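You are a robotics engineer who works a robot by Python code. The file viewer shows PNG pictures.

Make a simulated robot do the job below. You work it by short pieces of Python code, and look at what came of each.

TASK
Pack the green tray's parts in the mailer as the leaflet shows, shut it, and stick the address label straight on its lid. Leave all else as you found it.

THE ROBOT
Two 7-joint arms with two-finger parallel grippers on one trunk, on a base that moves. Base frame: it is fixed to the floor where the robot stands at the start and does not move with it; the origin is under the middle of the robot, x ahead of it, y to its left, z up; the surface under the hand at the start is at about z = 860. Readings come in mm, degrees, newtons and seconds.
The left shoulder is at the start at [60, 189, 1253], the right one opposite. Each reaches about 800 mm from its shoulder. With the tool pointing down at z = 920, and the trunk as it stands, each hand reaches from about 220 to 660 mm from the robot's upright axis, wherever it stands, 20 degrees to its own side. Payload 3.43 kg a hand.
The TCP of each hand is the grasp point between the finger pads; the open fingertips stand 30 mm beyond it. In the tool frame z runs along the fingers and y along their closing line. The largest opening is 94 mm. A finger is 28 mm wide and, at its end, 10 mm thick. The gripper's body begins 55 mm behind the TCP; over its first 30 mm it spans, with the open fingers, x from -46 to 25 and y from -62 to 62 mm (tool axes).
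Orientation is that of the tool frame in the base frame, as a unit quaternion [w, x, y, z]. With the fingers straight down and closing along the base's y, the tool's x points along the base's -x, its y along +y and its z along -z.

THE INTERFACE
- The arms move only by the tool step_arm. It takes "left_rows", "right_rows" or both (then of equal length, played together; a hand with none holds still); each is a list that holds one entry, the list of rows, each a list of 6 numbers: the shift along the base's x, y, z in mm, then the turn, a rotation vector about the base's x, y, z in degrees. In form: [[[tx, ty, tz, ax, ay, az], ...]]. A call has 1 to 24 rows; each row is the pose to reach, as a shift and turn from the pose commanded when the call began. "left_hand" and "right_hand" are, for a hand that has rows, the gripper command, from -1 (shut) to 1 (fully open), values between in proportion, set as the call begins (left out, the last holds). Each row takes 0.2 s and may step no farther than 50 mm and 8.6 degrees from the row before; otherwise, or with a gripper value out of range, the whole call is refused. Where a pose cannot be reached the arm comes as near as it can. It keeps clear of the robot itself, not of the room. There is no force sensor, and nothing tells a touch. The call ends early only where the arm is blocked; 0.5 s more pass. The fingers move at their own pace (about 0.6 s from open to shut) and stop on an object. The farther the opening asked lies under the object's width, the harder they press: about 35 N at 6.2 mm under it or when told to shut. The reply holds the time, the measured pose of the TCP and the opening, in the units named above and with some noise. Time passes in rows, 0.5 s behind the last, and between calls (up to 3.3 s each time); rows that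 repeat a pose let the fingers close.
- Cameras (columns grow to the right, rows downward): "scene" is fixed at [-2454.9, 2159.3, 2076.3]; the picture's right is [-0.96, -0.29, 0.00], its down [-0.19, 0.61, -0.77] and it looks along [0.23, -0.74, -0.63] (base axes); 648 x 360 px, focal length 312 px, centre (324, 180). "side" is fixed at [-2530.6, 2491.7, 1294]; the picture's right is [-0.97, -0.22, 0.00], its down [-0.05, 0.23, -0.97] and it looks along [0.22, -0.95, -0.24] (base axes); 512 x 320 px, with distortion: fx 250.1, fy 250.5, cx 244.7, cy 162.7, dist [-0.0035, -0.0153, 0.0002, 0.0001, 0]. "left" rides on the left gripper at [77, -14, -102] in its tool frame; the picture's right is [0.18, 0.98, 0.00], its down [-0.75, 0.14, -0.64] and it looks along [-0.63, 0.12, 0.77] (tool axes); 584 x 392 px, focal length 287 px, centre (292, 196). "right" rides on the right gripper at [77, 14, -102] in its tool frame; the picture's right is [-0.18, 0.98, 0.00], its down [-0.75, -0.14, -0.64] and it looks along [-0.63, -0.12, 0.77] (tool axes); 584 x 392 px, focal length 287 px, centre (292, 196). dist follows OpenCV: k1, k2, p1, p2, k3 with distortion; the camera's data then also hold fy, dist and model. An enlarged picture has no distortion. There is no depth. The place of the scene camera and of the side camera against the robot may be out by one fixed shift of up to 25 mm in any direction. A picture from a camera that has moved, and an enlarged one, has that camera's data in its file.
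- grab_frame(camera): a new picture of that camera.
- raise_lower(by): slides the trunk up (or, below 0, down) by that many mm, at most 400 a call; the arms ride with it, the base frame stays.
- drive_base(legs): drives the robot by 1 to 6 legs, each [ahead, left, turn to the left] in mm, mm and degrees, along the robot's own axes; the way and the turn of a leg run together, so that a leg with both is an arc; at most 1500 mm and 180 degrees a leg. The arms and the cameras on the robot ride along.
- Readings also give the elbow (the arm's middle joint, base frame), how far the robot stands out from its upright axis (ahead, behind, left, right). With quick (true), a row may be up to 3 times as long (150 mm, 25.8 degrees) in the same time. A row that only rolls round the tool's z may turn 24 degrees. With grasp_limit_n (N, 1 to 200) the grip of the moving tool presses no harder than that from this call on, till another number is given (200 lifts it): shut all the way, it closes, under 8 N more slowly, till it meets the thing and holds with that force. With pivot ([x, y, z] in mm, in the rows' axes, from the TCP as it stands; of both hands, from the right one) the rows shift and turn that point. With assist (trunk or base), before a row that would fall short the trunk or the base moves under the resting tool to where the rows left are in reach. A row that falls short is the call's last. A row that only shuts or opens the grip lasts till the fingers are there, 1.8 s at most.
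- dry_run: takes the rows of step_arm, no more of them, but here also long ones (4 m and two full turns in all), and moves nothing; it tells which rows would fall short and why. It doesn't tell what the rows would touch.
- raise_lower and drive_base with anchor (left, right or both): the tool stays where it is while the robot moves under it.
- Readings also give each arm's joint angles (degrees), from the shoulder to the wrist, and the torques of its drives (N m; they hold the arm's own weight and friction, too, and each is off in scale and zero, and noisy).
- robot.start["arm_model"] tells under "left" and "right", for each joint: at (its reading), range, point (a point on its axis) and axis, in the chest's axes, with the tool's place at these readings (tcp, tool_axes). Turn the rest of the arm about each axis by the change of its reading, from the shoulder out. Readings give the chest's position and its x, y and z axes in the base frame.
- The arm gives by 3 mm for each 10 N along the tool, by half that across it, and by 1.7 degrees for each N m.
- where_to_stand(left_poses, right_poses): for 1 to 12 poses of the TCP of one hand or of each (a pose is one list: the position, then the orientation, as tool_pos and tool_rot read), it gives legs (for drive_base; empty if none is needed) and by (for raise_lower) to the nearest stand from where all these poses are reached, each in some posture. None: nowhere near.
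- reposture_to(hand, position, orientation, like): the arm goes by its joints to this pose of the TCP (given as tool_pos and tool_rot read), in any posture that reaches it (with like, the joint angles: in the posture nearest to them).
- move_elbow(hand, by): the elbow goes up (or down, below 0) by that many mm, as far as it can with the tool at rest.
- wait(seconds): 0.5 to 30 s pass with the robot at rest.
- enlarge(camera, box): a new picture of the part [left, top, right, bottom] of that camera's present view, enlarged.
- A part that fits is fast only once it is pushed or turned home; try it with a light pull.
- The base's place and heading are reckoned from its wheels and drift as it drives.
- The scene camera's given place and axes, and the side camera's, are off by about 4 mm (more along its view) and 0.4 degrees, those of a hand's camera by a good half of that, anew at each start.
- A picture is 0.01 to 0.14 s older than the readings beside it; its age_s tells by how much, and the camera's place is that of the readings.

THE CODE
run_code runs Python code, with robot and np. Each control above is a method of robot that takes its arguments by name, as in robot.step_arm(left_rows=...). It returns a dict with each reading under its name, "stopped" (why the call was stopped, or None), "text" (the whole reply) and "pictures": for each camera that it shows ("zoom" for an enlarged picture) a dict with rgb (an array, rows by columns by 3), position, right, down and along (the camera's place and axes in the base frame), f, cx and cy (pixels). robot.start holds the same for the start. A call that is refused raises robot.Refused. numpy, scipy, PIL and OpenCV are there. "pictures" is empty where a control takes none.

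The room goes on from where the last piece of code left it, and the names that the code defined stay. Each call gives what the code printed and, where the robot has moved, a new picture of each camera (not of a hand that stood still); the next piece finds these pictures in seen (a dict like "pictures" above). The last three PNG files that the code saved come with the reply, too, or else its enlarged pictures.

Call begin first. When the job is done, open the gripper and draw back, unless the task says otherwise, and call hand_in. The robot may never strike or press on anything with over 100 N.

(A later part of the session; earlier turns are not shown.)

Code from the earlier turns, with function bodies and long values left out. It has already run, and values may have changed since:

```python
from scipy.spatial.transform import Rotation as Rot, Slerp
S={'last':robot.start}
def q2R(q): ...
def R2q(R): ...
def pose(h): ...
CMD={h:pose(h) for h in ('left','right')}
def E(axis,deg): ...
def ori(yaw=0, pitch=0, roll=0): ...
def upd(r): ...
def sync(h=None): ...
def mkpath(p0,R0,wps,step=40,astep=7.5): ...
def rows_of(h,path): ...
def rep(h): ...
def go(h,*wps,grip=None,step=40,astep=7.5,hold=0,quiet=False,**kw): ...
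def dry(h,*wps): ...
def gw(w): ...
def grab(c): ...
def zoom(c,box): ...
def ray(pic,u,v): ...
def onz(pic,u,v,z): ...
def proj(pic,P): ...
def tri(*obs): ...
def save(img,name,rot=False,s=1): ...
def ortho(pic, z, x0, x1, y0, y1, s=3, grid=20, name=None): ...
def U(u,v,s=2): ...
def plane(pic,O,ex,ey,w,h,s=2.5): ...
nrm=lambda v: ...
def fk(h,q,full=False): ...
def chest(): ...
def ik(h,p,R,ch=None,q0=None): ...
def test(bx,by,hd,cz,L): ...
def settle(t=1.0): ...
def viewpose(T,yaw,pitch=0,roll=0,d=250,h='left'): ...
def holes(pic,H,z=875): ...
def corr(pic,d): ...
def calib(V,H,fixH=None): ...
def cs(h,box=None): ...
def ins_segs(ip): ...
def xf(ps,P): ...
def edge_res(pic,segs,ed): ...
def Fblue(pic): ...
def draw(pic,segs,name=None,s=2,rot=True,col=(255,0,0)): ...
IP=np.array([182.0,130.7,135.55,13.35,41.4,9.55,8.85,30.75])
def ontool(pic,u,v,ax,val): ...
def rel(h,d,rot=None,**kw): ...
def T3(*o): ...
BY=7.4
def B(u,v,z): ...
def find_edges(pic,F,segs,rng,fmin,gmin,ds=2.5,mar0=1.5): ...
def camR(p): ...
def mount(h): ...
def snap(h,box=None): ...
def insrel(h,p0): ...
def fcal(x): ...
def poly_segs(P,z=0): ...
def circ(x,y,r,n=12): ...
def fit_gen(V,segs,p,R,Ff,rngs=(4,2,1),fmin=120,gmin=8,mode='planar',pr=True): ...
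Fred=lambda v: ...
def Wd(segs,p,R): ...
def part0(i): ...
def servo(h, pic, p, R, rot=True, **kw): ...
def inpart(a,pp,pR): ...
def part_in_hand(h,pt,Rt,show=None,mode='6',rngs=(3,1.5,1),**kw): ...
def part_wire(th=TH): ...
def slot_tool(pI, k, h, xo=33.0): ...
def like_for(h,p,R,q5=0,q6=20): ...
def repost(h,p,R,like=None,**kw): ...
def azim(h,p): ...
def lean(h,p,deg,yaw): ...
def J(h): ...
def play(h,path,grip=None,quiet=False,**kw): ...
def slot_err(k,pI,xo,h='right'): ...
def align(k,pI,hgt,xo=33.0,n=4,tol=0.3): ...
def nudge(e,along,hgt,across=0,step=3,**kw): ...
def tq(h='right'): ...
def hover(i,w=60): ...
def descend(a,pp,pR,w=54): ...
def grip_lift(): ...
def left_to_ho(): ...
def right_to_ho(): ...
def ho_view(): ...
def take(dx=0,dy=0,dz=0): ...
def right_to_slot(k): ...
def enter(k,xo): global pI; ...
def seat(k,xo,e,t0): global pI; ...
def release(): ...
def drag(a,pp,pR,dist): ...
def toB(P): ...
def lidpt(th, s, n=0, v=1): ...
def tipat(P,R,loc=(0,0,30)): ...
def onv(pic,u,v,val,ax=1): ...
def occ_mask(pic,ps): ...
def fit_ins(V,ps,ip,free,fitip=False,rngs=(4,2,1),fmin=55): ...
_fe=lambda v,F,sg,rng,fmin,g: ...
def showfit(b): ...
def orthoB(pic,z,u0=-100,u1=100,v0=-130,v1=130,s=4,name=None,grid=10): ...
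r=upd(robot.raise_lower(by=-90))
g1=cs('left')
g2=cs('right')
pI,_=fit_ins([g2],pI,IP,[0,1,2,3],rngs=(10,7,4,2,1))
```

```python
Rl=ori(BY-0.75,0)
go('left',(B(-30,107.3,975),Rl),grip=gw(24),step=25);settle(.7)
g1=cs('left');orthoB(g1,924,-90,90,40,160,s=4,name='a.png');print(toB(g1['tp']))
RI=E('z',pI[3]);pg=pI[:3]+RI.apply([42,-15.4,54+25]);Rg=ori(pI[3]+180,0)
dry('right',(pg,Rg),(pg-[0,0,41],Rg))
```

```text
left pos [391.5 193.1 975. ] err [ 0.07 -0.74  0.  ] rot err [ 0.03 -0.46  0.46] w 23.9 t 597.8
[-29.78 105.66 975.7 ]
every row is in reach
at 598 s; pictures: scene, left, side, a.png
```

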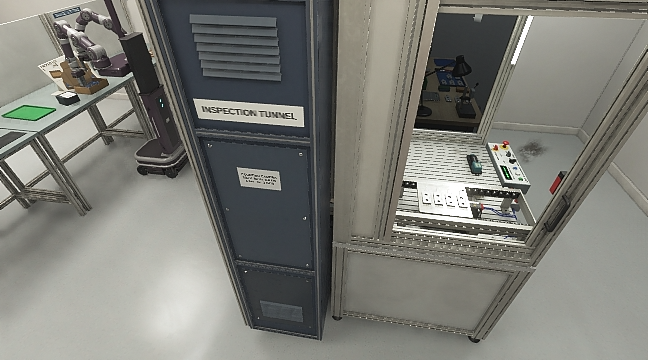

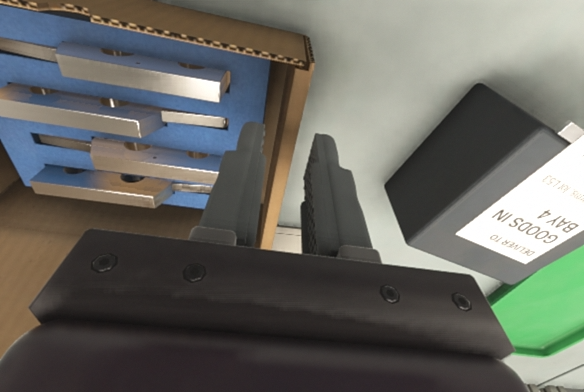

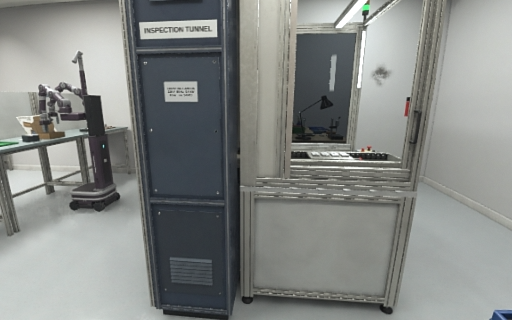

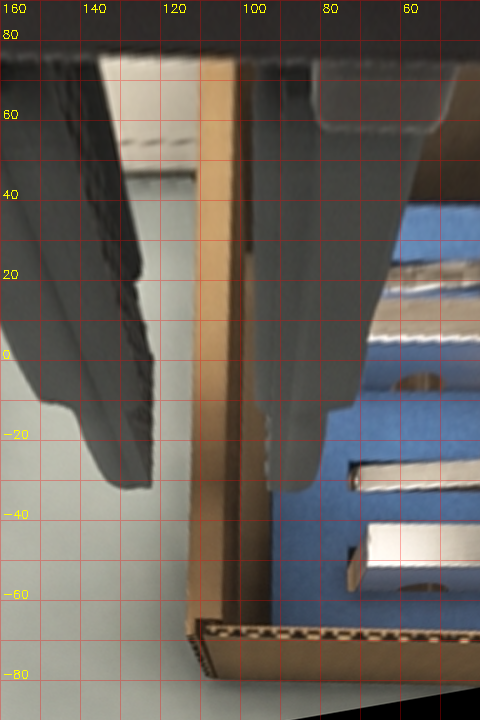

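```python
rel('left',E('z',BY).apply([0,2.2,-39]),step=10);rel('left',[0,0,0],grip=-1,grasp_limit_n=15,hold=5)
go('right',(pg+[0,0,30],Rg),(pg,Rg),grip=gw(21),step=20,quiet=True);settle(1)
b=cs('right');pI,_=fit_ins([b],pI,IP,[0,1,2,3]);RI=E('z',pI[3])
servo('right',b,pI[:3]+RI.apply([42,-15.4,54-16]),Rg,rot=False,step=8);settle(.7)
b=cs('right');pI,_=fit_ins([b],pI,IP,[0,1,2,3]);print(E('z',pI[3]).inv().apply(b['tp']-pI[:3]),toB(pI[:3]))
orthoB(b,924,name='a.png');
```

```text
left pos [392.  196.3 936.4] err [0.85 0.28 0.4 ] rot err [ 0.03 -0.46  0.46] w 23.9 t 599.7
left pos [392.  196.3 936.8] err [0.85 0.28 0.8 ] rot err [-0.1  -0.24 -0.11] w 8.9 t 602.0
ins [437.87  91.84 891.89 -82.35] n [287] med 0.11
right pos [430.6  48.5 928.9] err [ 0.14  0.51 -2.08] rot err [-0.   -0.   -0.01] w 20.9 t 606.0
ins [438.86  90.42 891.17 -82.37] n [217] med 0.12
[ 43.05 -14.96  38.65] [  3.71  -1.37 891.17]
at 607 s; pictures: scene, right, left, side, a.png
```

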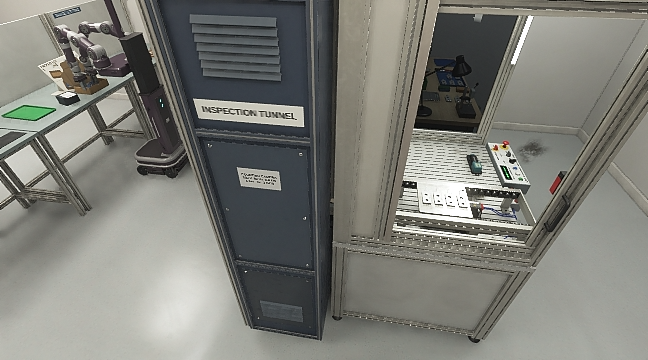

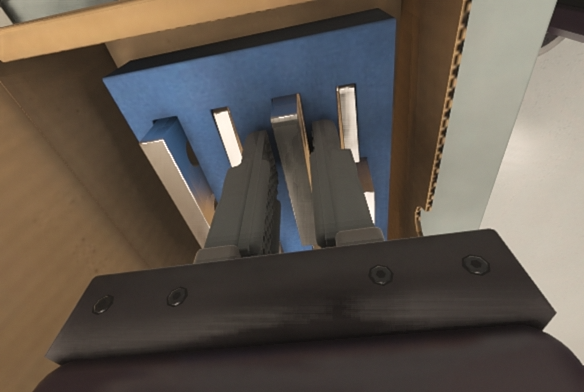

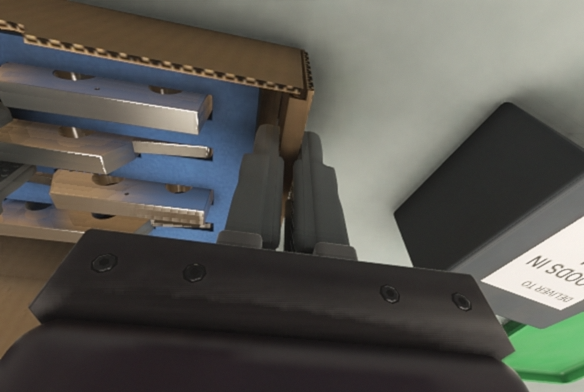

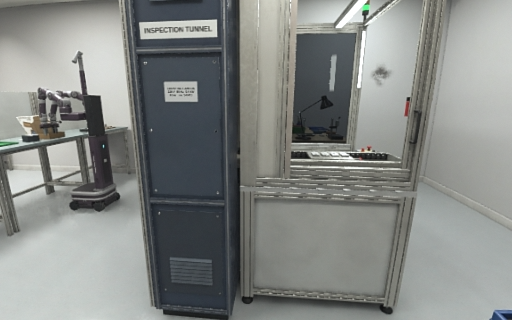

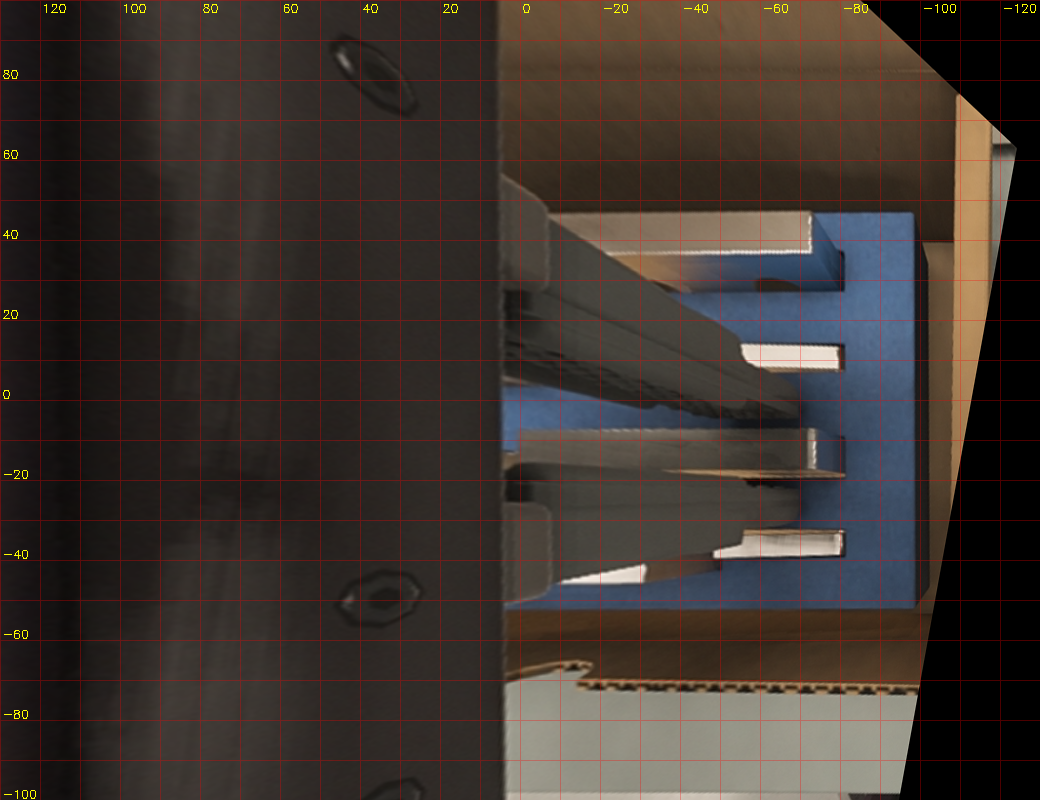

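```python
rel('right',[0,0,0],grip=-1,hold=4)
rel('right',E('z',BY).apply([3.4,0,0]),rot=[0,0,-1.7],step=1.2,astep=0.5);settle(.5)
rel('right',E('z',BY).apply([-0.7,0,0]),grip=gw(20),hold=3,quiet=True);rel('right',[0,0,30],step=6,quiet=True)
go('right',(B(-15,-35,1040),Rg),grip=None,quiet=True);rel('right',[0,0,0],grip=1,hold=2,quiet=True);settle(1)
b=cs('right');pI,_=fit_ins([b],pI,IP,[0,1,2,3]);print(toB(pI[:3]))
orthoB(b,924,name='a.png');
```

```text
right pos [430.9  48.8 929.4] err [ 0.44  0.81 -1.58] rot err [-0.   -0.   -0.01] w 11.4 t 608.1
right pos [434.9  48.  930.6] err [ 1.07 -0.43 -0.38] rot err [-0.09  0.08  0.06] w 11.4 t 609.2
ins [443.2   92.21 892.91 -83.62] n [529] med 0.14
[  8.25  -0.15 892.91]
at 615 s; pictures: scene, right, side, a.png
```

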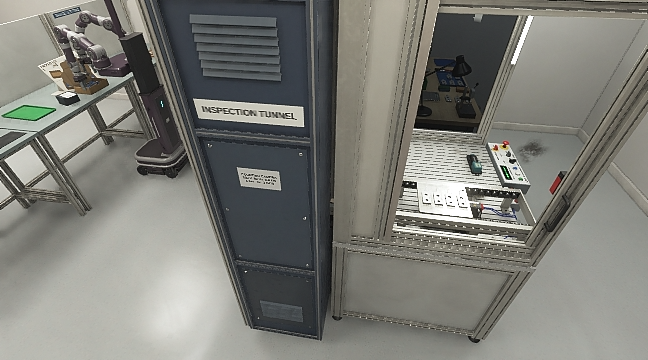

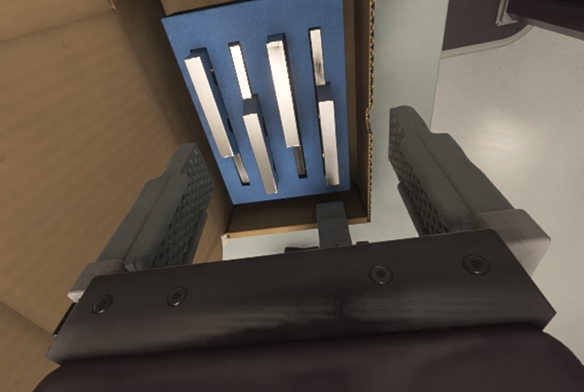

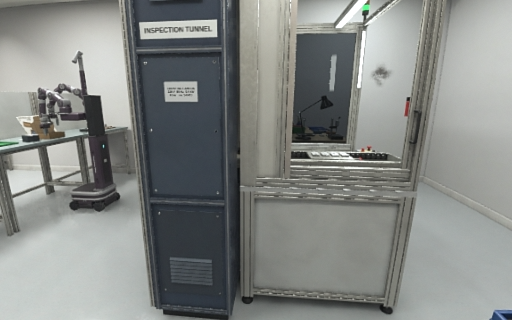

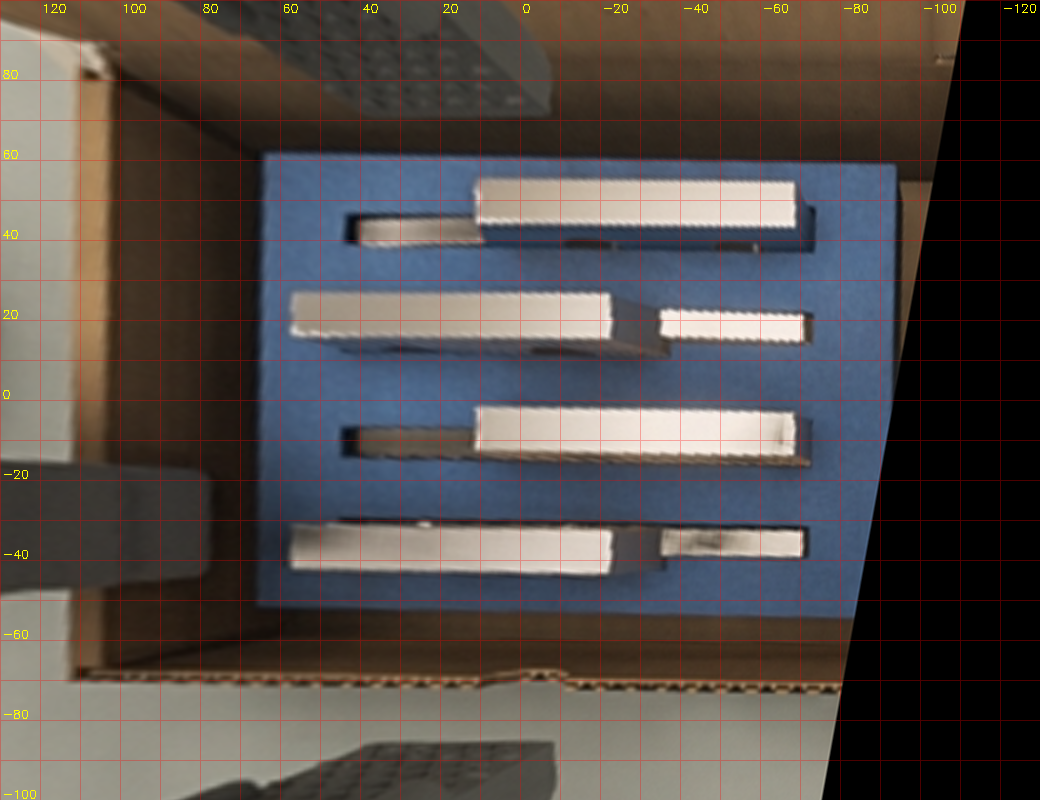

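```python
BX=B(5.6,-0.8,0);BY=6.65
M=dict(hu=78.,hz=925.,th=104.,L=146.,hw=102.,v0=0.,fl=0.,fr=0.,ff=0.)
def lidframe(M):
    t=np.radians(M['th']);Rb=E('z',BY)
    return B(M['hu'],M['v0'],M['hz']),Rb.apply([-np.cos(t),0,np.sin(t)]),Rb.apply([-np.sin(t),0,-np.cos(t)]),Rb.apply([0,1,0])
SF=[(2,0),(8,12),(20,25),(40,42),(62,55),(120,55),(140,0)]
def lid_wire(M,box=True):
    H,s,n,v=lidframe(M);out=[]
    def pl(P,close=False): out.extend([[P[i],P[(i+1)%len(P)]] for i in range(len(P)-(0 if close else 1))])
    pl([H+a*s+b*v for a,b in[(0,M['hw']),(M['L'],M['hw']),(M['L'],-M['hw']),(0,-M['hw'])]],True)
    for sg,k in((1,'fl'),(-1,'fr')):
        f=np.radians(M[k]);d=sg*v*np.cos(f)+n*np.sin(f);pl([H+a*s+sg*M['hw']*v+r*d for a,r in SF])
    f=np.radians(M['ff']);d=s*np.cos(f)+n*np.sin(f)
    pl([H+M['L']*s+b*v+r*d for b,r in[(98,0),(98,36),(92,50),(78,57),(-78,57),(-92,50),(-98,36),(-98,0)]])
    if box:
        for sg in(1,-1): pl([B(75,sg*104.7,924),B(-75,sg*104.7,924)]);pl([B(75,sg*113.5,924),B(-78,sg*113.5,924),B(-78,sg*113.5,860),B(78,sg*113.5,860)])
        pl([B(-75,104.7,924),B(-75,-104.7,924)])
    return np.array(out)
go('right',(B(-20,-80,1120),ori(BY+60,0)),(B(0,-120,1150),ori(BY+10,10)));settle(1);J('right')
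r1=cs('right');draw(r1,lid_wire(M),'a.png')
go('right',(B(60,-230,1130),ori(BY+85,15)));settle(1);J('right')
r2=cs('right');draw(r2,lid_wire(M),'b.png');
```

```text
right pos [ 456.1  -27.9 1149.1] err [ 1.55  0.06 -0.9 ] rot err [-0.07 -0.09  0.07] w 93.3 t 618.2
right [-9.8, 15.4, 19.5, 104.3, -0.6, 30.7, 1.2]
right pos [ 527.  -130.4 1128.9] err [ 0.11 -0.12 -1.1 ] rot err [ 0.12 -0.21 -0.04] w 93.3 t 621.8
right [12.3, 32.3, 17.7, 81.2, 19.3, 51.7, -108.4]
at 623 s; pictures: scene, right, side, a.png, b.png
```

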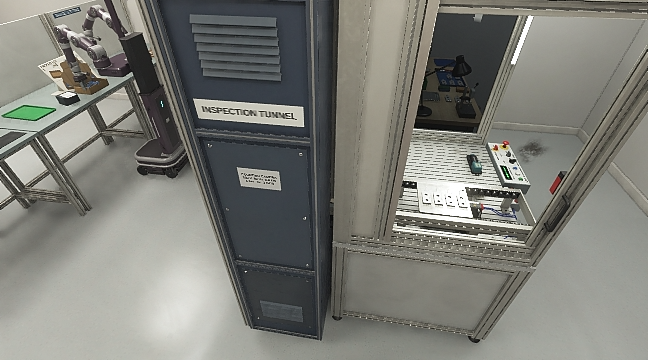

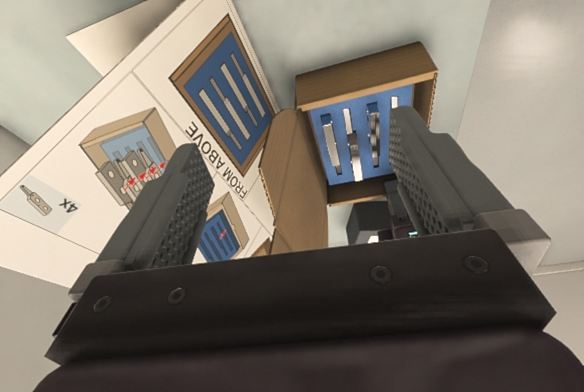

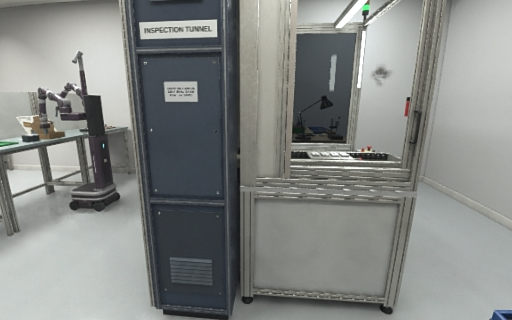

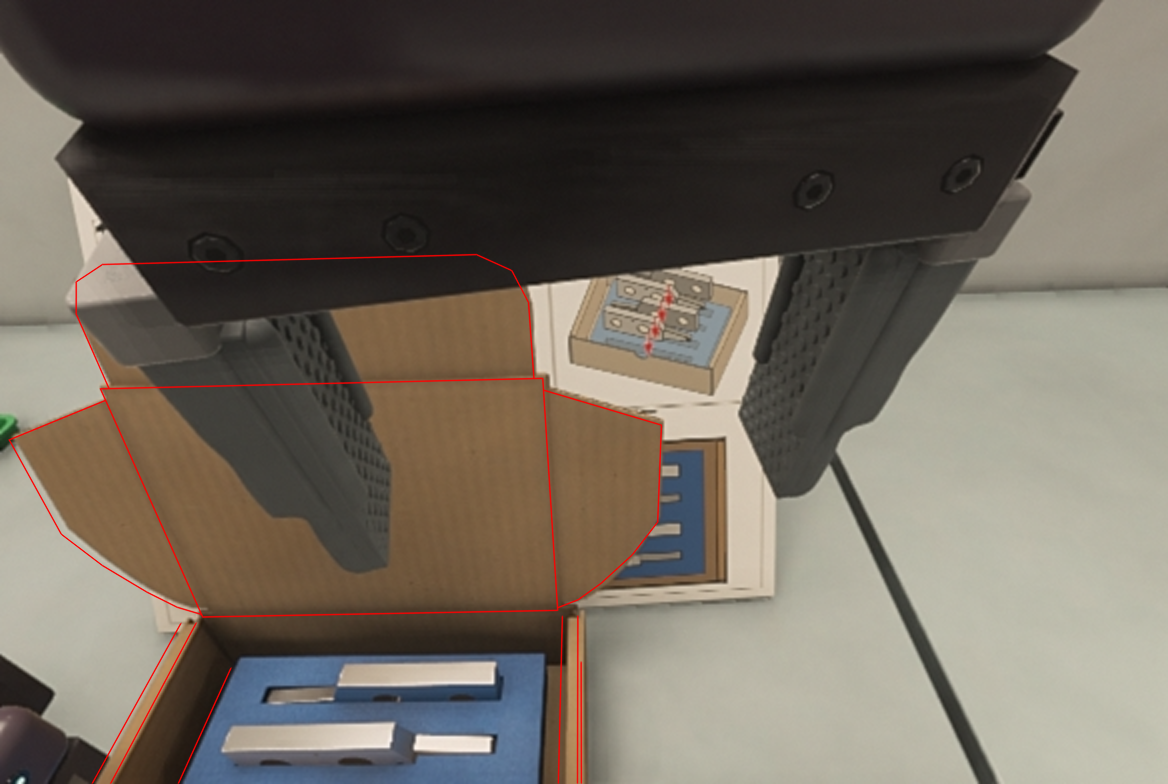

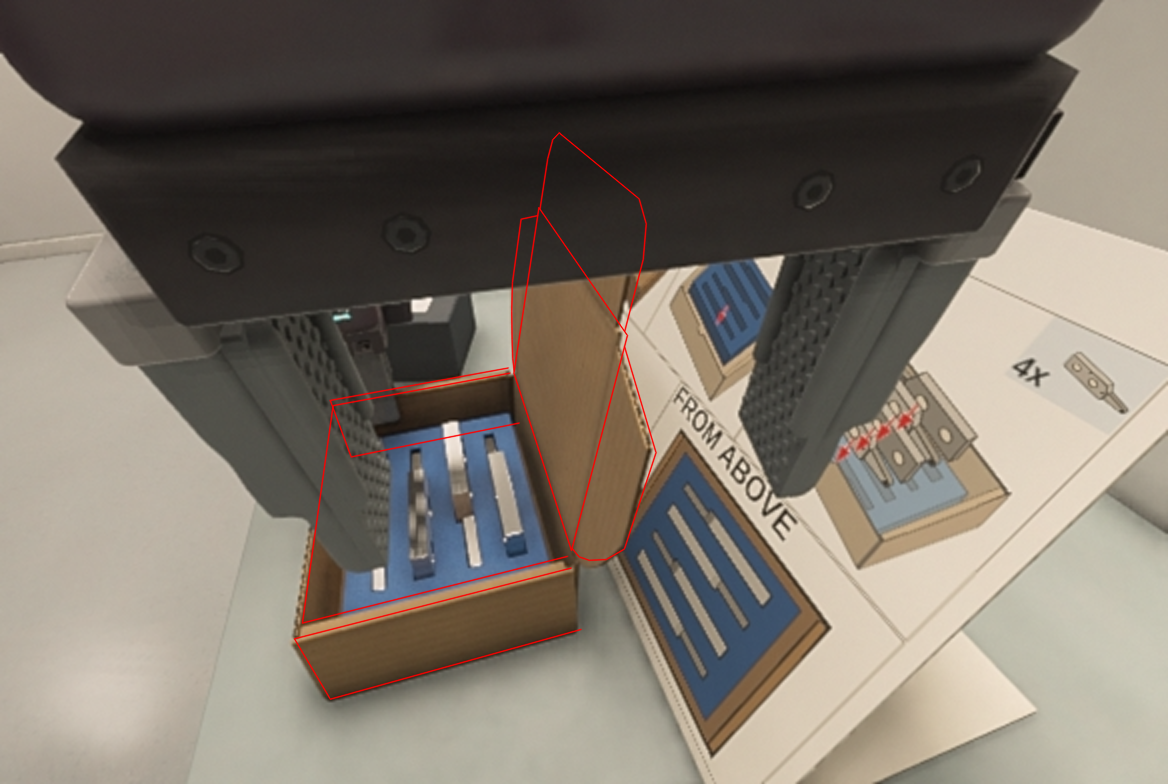

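```python
M.update(th=103.2,v0=-1.)
def side_tool(M,sg,phi,r=42,stip=104):
    H,s,n,v=lidframe(M);f=np.radians(phi);d=sg*v*np.cos(f)+n*np.sin(f)
    z=-s;R=Rot.from_matrix(np.stack([d,np.cross(z,d),z],1))
    return H+sg*M['hw']*v+r*d+(stip+30)*s,R
print(S['last']['chest position'])
for sg,h in((-1,'right'),(1,'left')):
    for phi,st in((0,150),(0,104),(55,104),(110,104),(95,150)):
        p,R=side_tool(M,sg,phi,stip=st);print(h,phi,p,*like_for(h,p,R))
dry('right',side_tool(M,-1,0,stip=160),side_tool(M,-1,0),*[side_tool(M,-1,f) for f in range(20,111,15)])
```

```text
[-10.5, 30.8, 1270.0]
right 0 [ 575.75  -39.   1100.24] [ -4.33  58.54 -12.34  84.29   1.33  54.   -85.31] 55.5
right 0 [ 565.32  -40.22 1055.46] [ -4.41  64.13 -12.33  81.48   1.36  54.   -85.31] 37.4
right 55 [ 529.97  -26.31 1063.32] [ -6.73  60.55 -12.33  87.21   2.01  54.   -28.44] 23.2
right 110 [ 520.62   11.32 1064.47] [-11.02  60.57 -12.33  86.92   3.18  54.    30.13] 24.0
right 95 [ 530.      1.63 1109.8 ] [ -9.74  54.38 -12.34  90.49   2.79  54.    14.19] 41.4
left 0 [ 542.4   247.06 1100.24] [ -4.89  59.13 -12.34  83.29   1.14  54.   -86.84] 58.2
left 0 [ 531.96  245.84 1055.46] [ -4.96  64.68 -12.34  80.49   1.17  54.   -86.84] 40.4
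left 55 [ 500.77  224.17 1063.32] [ -7.15  61.06 -12.34  86.34   1.79  54.   -30.06] 25.7
left 110 [ 500.33  185.41 1064.47] [-11.41  60.95 -12.34  86.28   2.94  54.    28.48] 26.0
left 95 [ 507.23  196.99 1109.8 ] [-10.13  54.82 -12.34  89.78   2.56  54.    12.54] 43.4
right hand would fall short: row 1, 2, 3, 4, 5, 6, 7, 8, 9 (row 1: joint 6 at its end (1 is at the shoulder); short by 79.0 mm and 15.0 degrees; no clear posture reaches the last pose from here; it does with the base 100.0 mm ahead and 0.0 to the left; it does with the tool turned by [12.0, 8.0, -3.0] degrees about the base axes; with assist the robot looks for a place from which the rows are in reach)
at 623 s; pictures: scene, side
```

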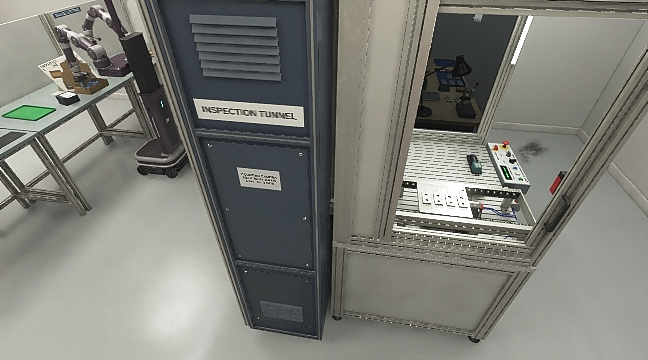

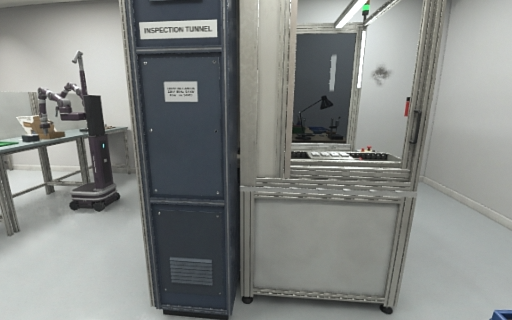

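```python
c0,Rc0=chest()
def reach(h,p,R,dx,cz,q0s=None):
    ch=(np.r_[(c0+Rc0@[dx,0,0])[:2],cz],Rc0);best=None
    for q0 in q0s or [[0,50,10,80,0,30,q7] for q7 in(-90,0,90)]:
        q,e=ik(h,p,R,ch,q0)
        if best is None or e<best[1]-.2: best=(q,e)
    return best
for dx,cz in[(0,1400),(50,1370),(80,1350),(80,1390)]:
    print(dx,cz,[ (lambda r:(r[1],round(r[0][5])))(reach('right',*side_tool(M,-1,phi,stip=st),dx,cz)) for phi,st in((0,140),(0,104),(110,104),(95,140))],np.round(reach('left',*CMD['left'],dx,cz)[0]))
```

```text
0 1400 [(24.5, 54), (16.7, 54), (0.0, 54), (5.5, 54)] [-12.  71.  22.  81.   1.   6.  10.]
50 1370 [(0.3, 54), (0.0, 51), (0.0, 45), (0.0, 49)] [-14.  55.  40.  84.  52.   0. -39.]
80 1350 [(0.0, 51), (0.0, 46), (0.0, 41), (0.0, 45)] [-15.  55.  32. 100.  -1.  -7.  15.]
80 1390 [(0.0, 47), (0.0, 43), (0.0, 38), (0.0, 42)] [-15.  63.  33.  93.  -1.  -8.  15.]
at 623 s; pictures: none, as the robot has not moved
```

```python
rel('left',[0,0,0],grip=gw(26),grasp_limit_n=200,hold=3,quiet=True);rel('left',[0,0,50],step=12,quiet=True)
go('left',(B(-90,130,1080),ori(BY-20,0)),grip=1)
go('right',(B(-20,-220,1120),ori(BY+70,0)));J('right')
r=upd(robot.raise_lower(by=80));r=upd(robot.drive_base(legs=[[70,0,0]]));sync();print(r['chest position'],r['robot x, y, heading'])
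go('left',(B(-40,70,1120),ori(BY-30,5)));go('right',(B(40,-200,1150),ori(BY+80,10)));settle(1);J('left');J('right')
l1=cs('left');r1=cs('right')
pI,_=fit_ins([l1],pI,IP,[0,1,2,3],rngs=(10,7,4,2,1));print(toB(pI[:3]))
draw(l1,lid_wire(M),'a.png');draw(r1,lid_wire(M),'b.png');
```

```text
left pos [ 336.8  209.3 1079.5] err [ 0.59 -0.63 -0.5 ] rot err [-0.28 -0.43 -0.2 ] w 94.1 t 626.8
right pos [ 446.8 -130.2 1120.2] err [ 0.53 -0.59  0.2 ] rot err [-0.29 -0.37  0.03] w 93.3 t 628.0
right [4.9, 17.7, 23.9, 100.5, -0.3, 37.5, -73.6]
[61.5, 41.4, 1350.6] [54.1, 41.9, 7.7]
left pos [ 389.4  155.7 1119.1] err [-3.42 -0.42 -0.9 ] rot err [ 0.07 -0.17 -0.1 ] w 94.1 t 632.0
right pos [ 502.3 -103.2 1151.7] err [-1.25 -0.41  1.7 ] rot err [-0.11 -0.21  0.16] w 93.3 t 632.9
left [-22.3, 35.9, 0.2, 135.2, 12.0, 3.5, -20.8]
right [7.6, 20.6, 28.2, 103.6, 21.0, 28.3, -105.3]
ins [443.73  94.19 893.71 -84.32] n [501] med 0.22
[  3.39   2.59 893.71]
at 634 s; pictures: scene, right, left, side, a.png, b.png
```

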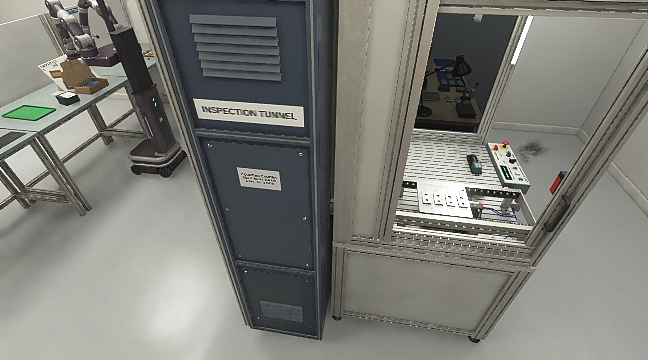

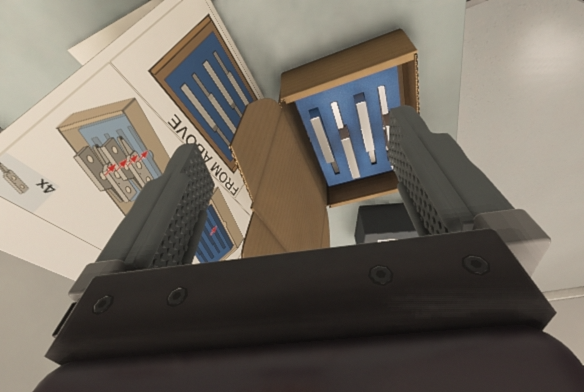

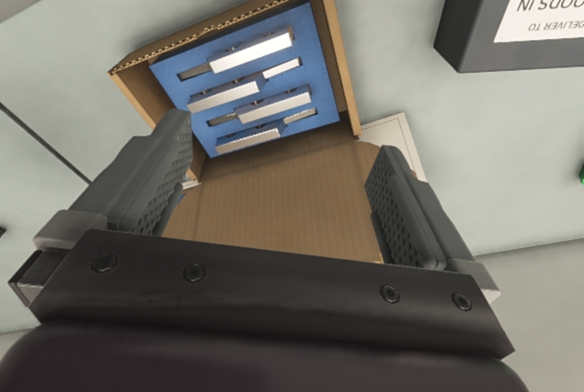

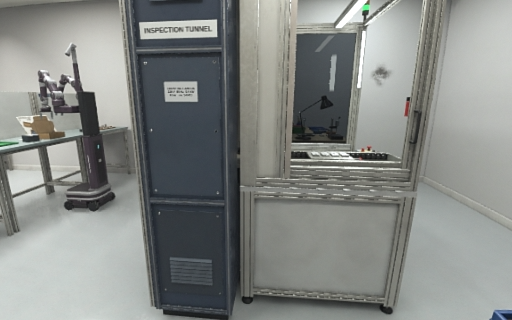

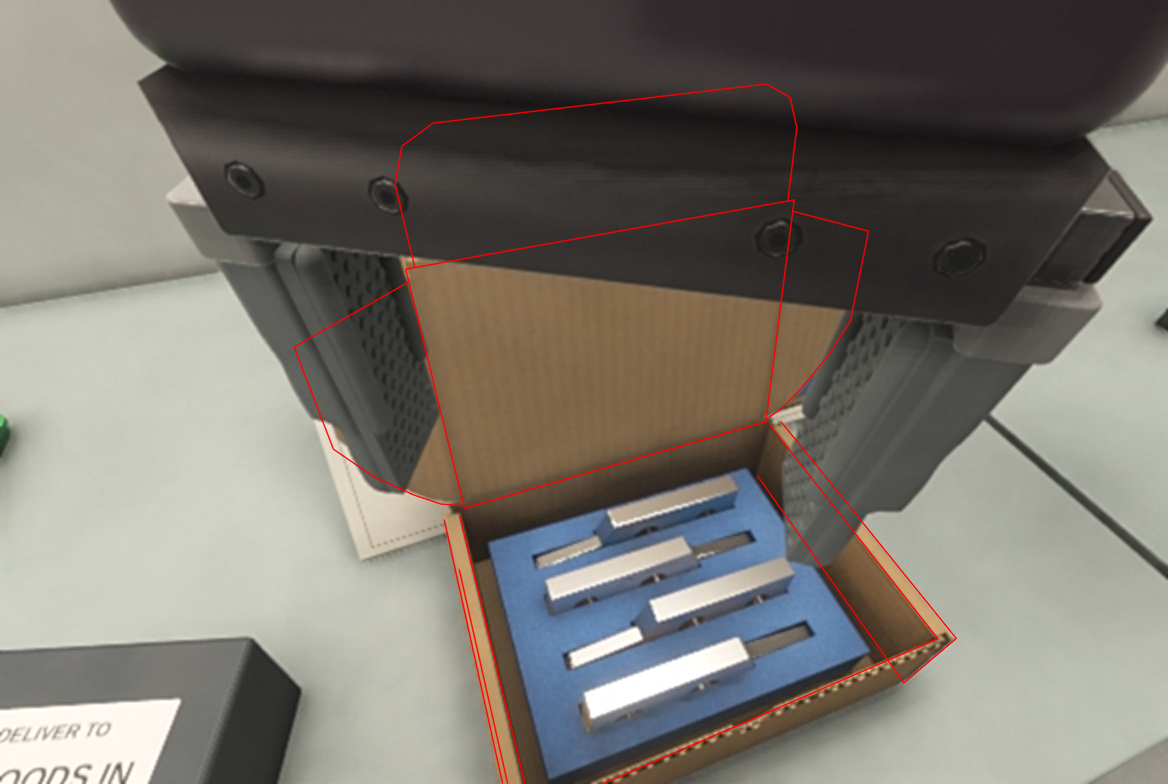

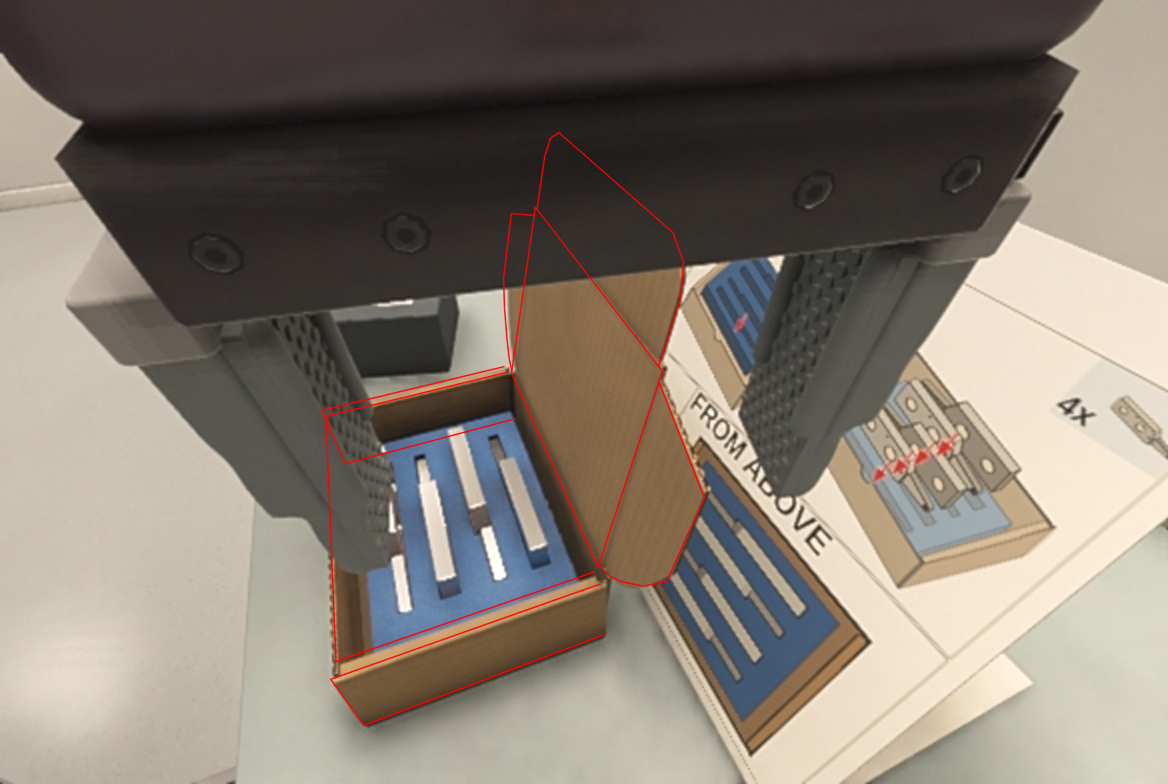

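```python
def box_from_ins(p):
    global BX,BY
    BY=p[3]+90+0.27;BX=np.r_[(p[:3]-E('z',BY).apply([2.65,0.65,0]))[:2],0];print('box',BX,BY)
p2,_=fit_ins([r1],pI,IP,[0,1,2,3]);box_from_ins((p2+pI)/2)
go('left',(B(-20,60,1170),ori(BY-45,12)));J('left')
go('right',side_tool(M,-1,0,r=50,stip=165),side_tool(M,-1,0,stip=142),grip=gw(26),step=20);J('right');settle(1)
r1=cs('right');draw(r1,lid_wire(M),'b.png');l1=cs('left');draw(l1,lid_wire(M),'a.png');
```

```text
ins [445.01  92.65 893.63 -83.85] n [580] med 0.32
box [441.8   92.49   0.  ] 6.186718280315663
left pos [ 412.3  150.4 1170.2] err [-3.15  0.42  0.2 ] rot err [-0.08 -0.14 -0.06] w 94.1 t 635.4
left [-19.1, 20.9, 10.9, 128.8, 34.0, 10.1, -60.7]
right pos [ 571.2  -39.3 1093.9] err [-2.82 -0.27  1.44] rot err [ 0.31 -0.08 -0.02] w 26.3 t 637.5
right [-4.6, 55.1, 9.0, 77.1, 1.9, 51.7, -85.4]
at 638 s; pictures: scene, right, left, side, b.png, a.png
```

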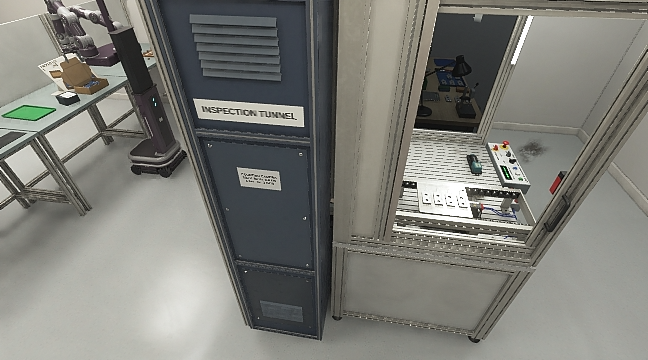

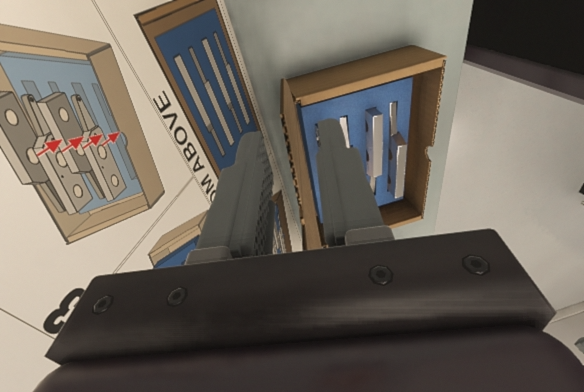

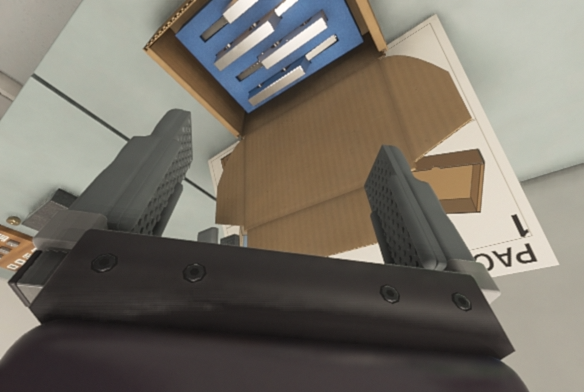

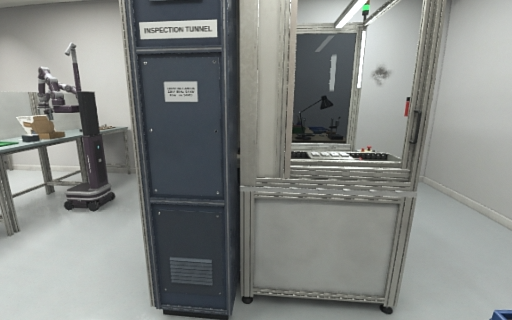

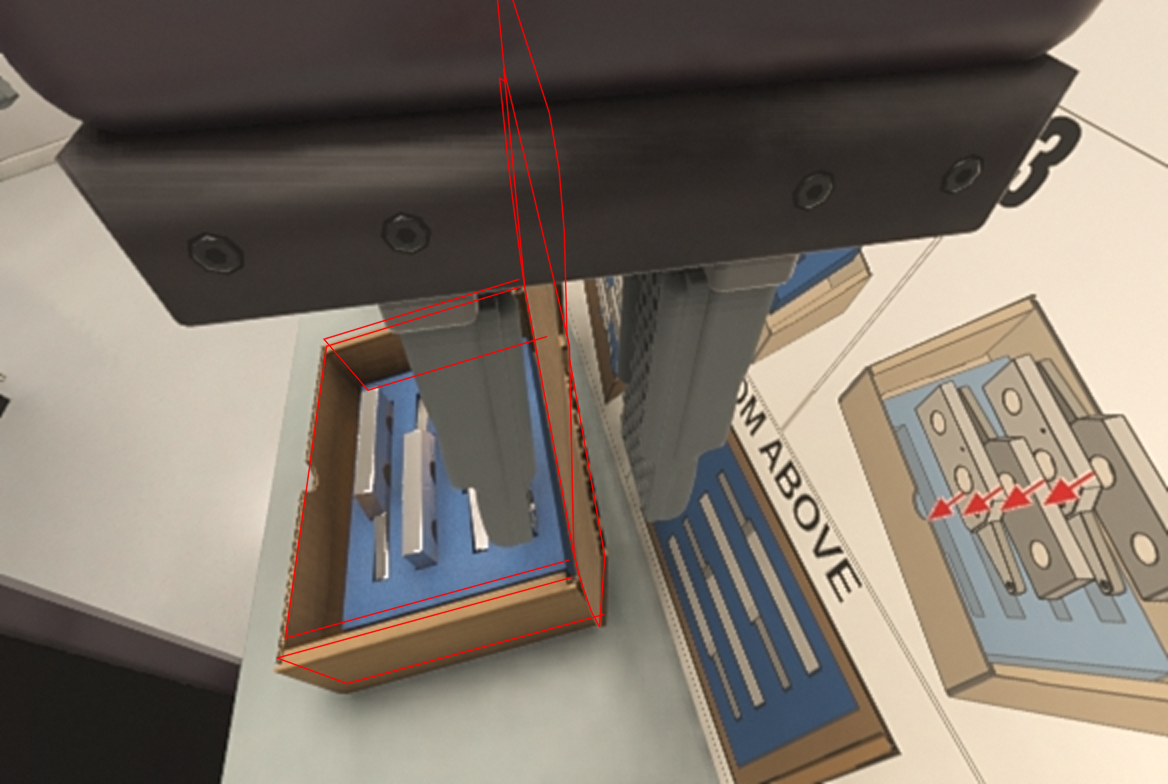

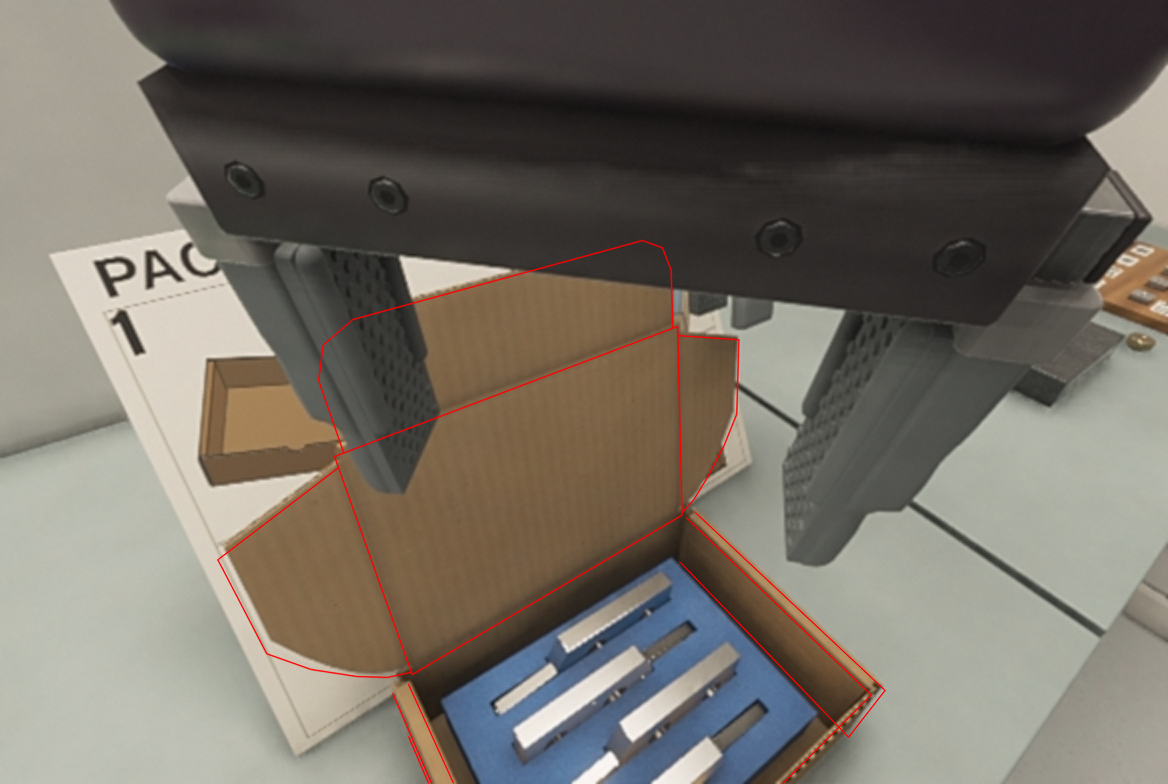

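```python
M['v0']=-1.5
go('right',side_tool(M,-1,0),step=12);rel('right',[0,0,0],grip=-1,grasp_limit_n=15,hold=5)
t0=tq();l0=cs('left')
go('right',*[side_tool(M,-1,f) for f in range(5,41,5)]);settle(.5);print(tq()-t0)
M['fr']=40
l1=cs('left');draw(l1,lid_wire(M),'a.png');r1=cs('right');draw(r1,lid_wire(M),'b.png');
```

```text
right pos [ 563.3  -40.5 1056.3] err [-2.15 -0.04  0.84] rot err [ 0.31 -0.08 -0.02] w 26.3 t 639.6
right pos [ 563.4  -40.4 1056.7] err [-2.05  0.06  1.24] rot err [-0.17  0.04  0.12] w 6.3 t 642.7
right pos [ 535.3  -33.9 1063.5] err [-2.96 -0.38  1.88] rot err [-0.03 -0.37  0.15] w 6.3 t 644.6
[-1.17 -0.87 -0.67  0.04  0.55  0.19  0.04]
at 645 s; pictures: scene, right, side, a.png, b.png
```

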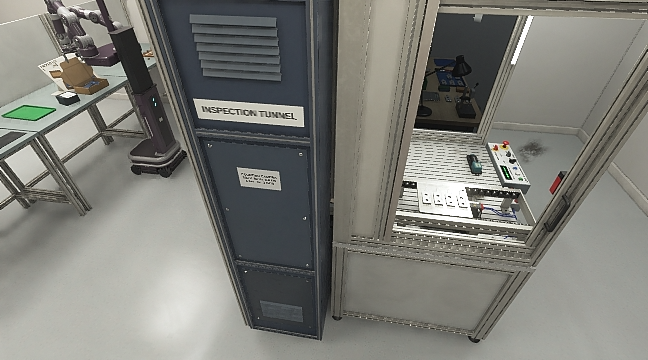

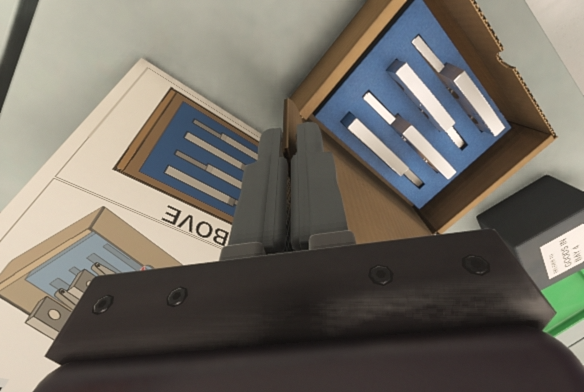

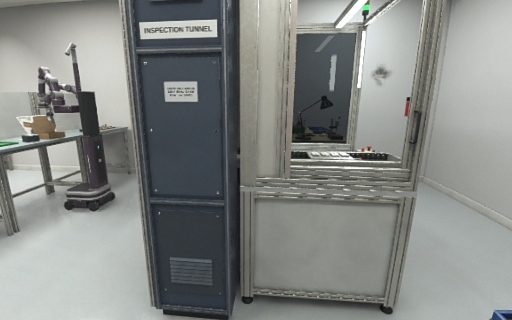

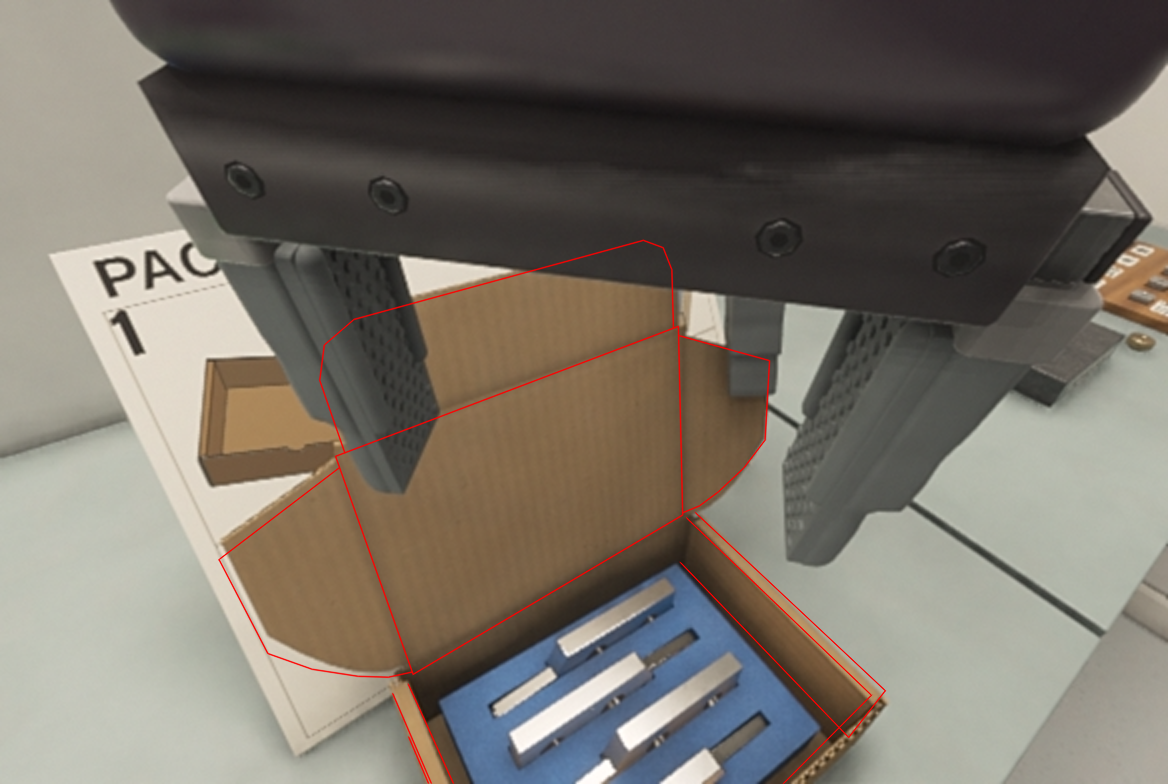

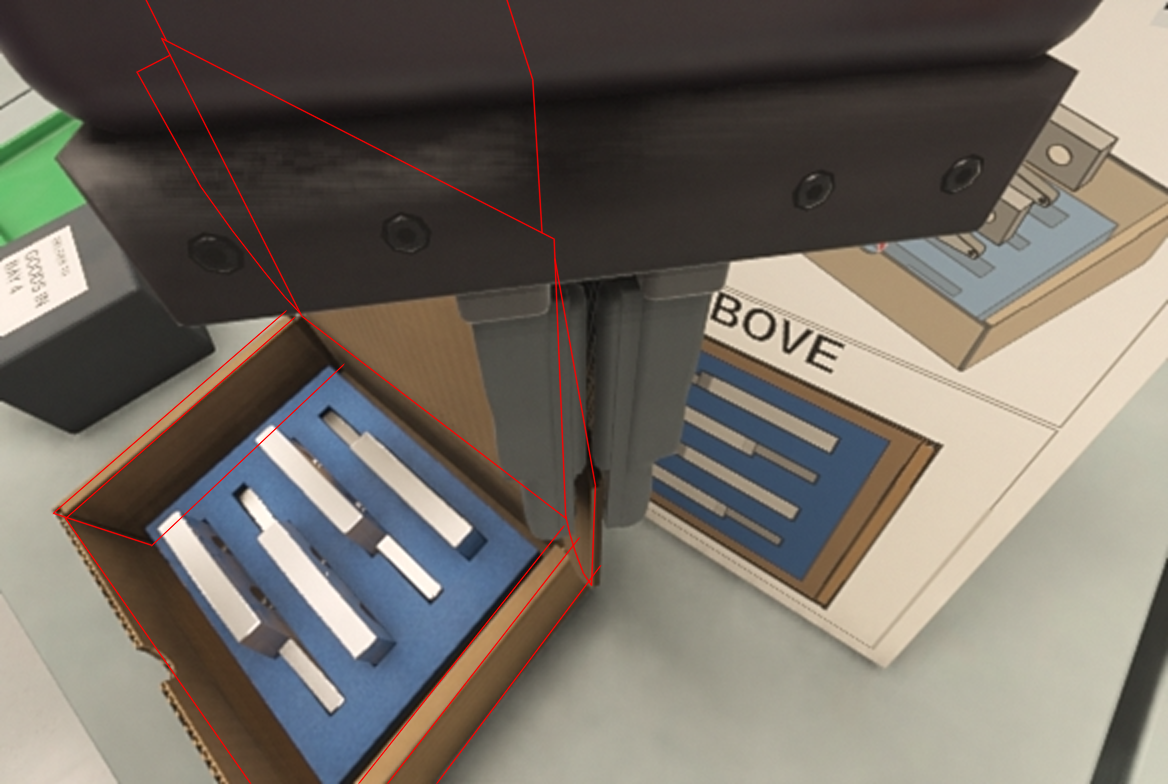

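```python
pa,_=fit_ins([l0],pI,IP,[0,1,2,3],rngs=(5,3,2,1));pb,_=fit_ins([l1],pa,IP,[0,1,2,3],rngs=(9,6,4,2,1))
pc_,_=fit_ins([r1],pb,IP,[0,1,2,3,4,5],rngs=(7,4,2,1));print(pc_)
go('right',*[side_tool(M,-1,f) for f in range(45,61,5)]);settle(.5);print(tq()-t0)
l1=cs('left');pb,_=fit_ins([l1],pb,IP,[0,1,2,3],rngs=(9,6,4,2,1));M['fr']=60;draw(l1,lid_wire(M),'a.png');
```

```text
ins [445.82  94.52 895.94 -84.37] n [392] med 0.26
ins [442.57  97.52 896.39 -86.31] n [368] med 0.26
ins [441.56  93.29 893.22 -85.78] n [537] med 0.18
[441.56  93.29 893.22 -85.78   0.01   0.4 ]
right pos [ 525.9  -24.  1064.1] err [-2.08 -0.6   0.33] rot err [ 0.06 -0.29  0.42] w 6.3 t 646.2
[-1.29 -0.75 -0.76  0.29  0.48  0.2   0.04]
ins [441.53  98.84 895.63 -86.49] n [358] med 0.27
at 647 s; pictures: scene, right, side, a.png
```

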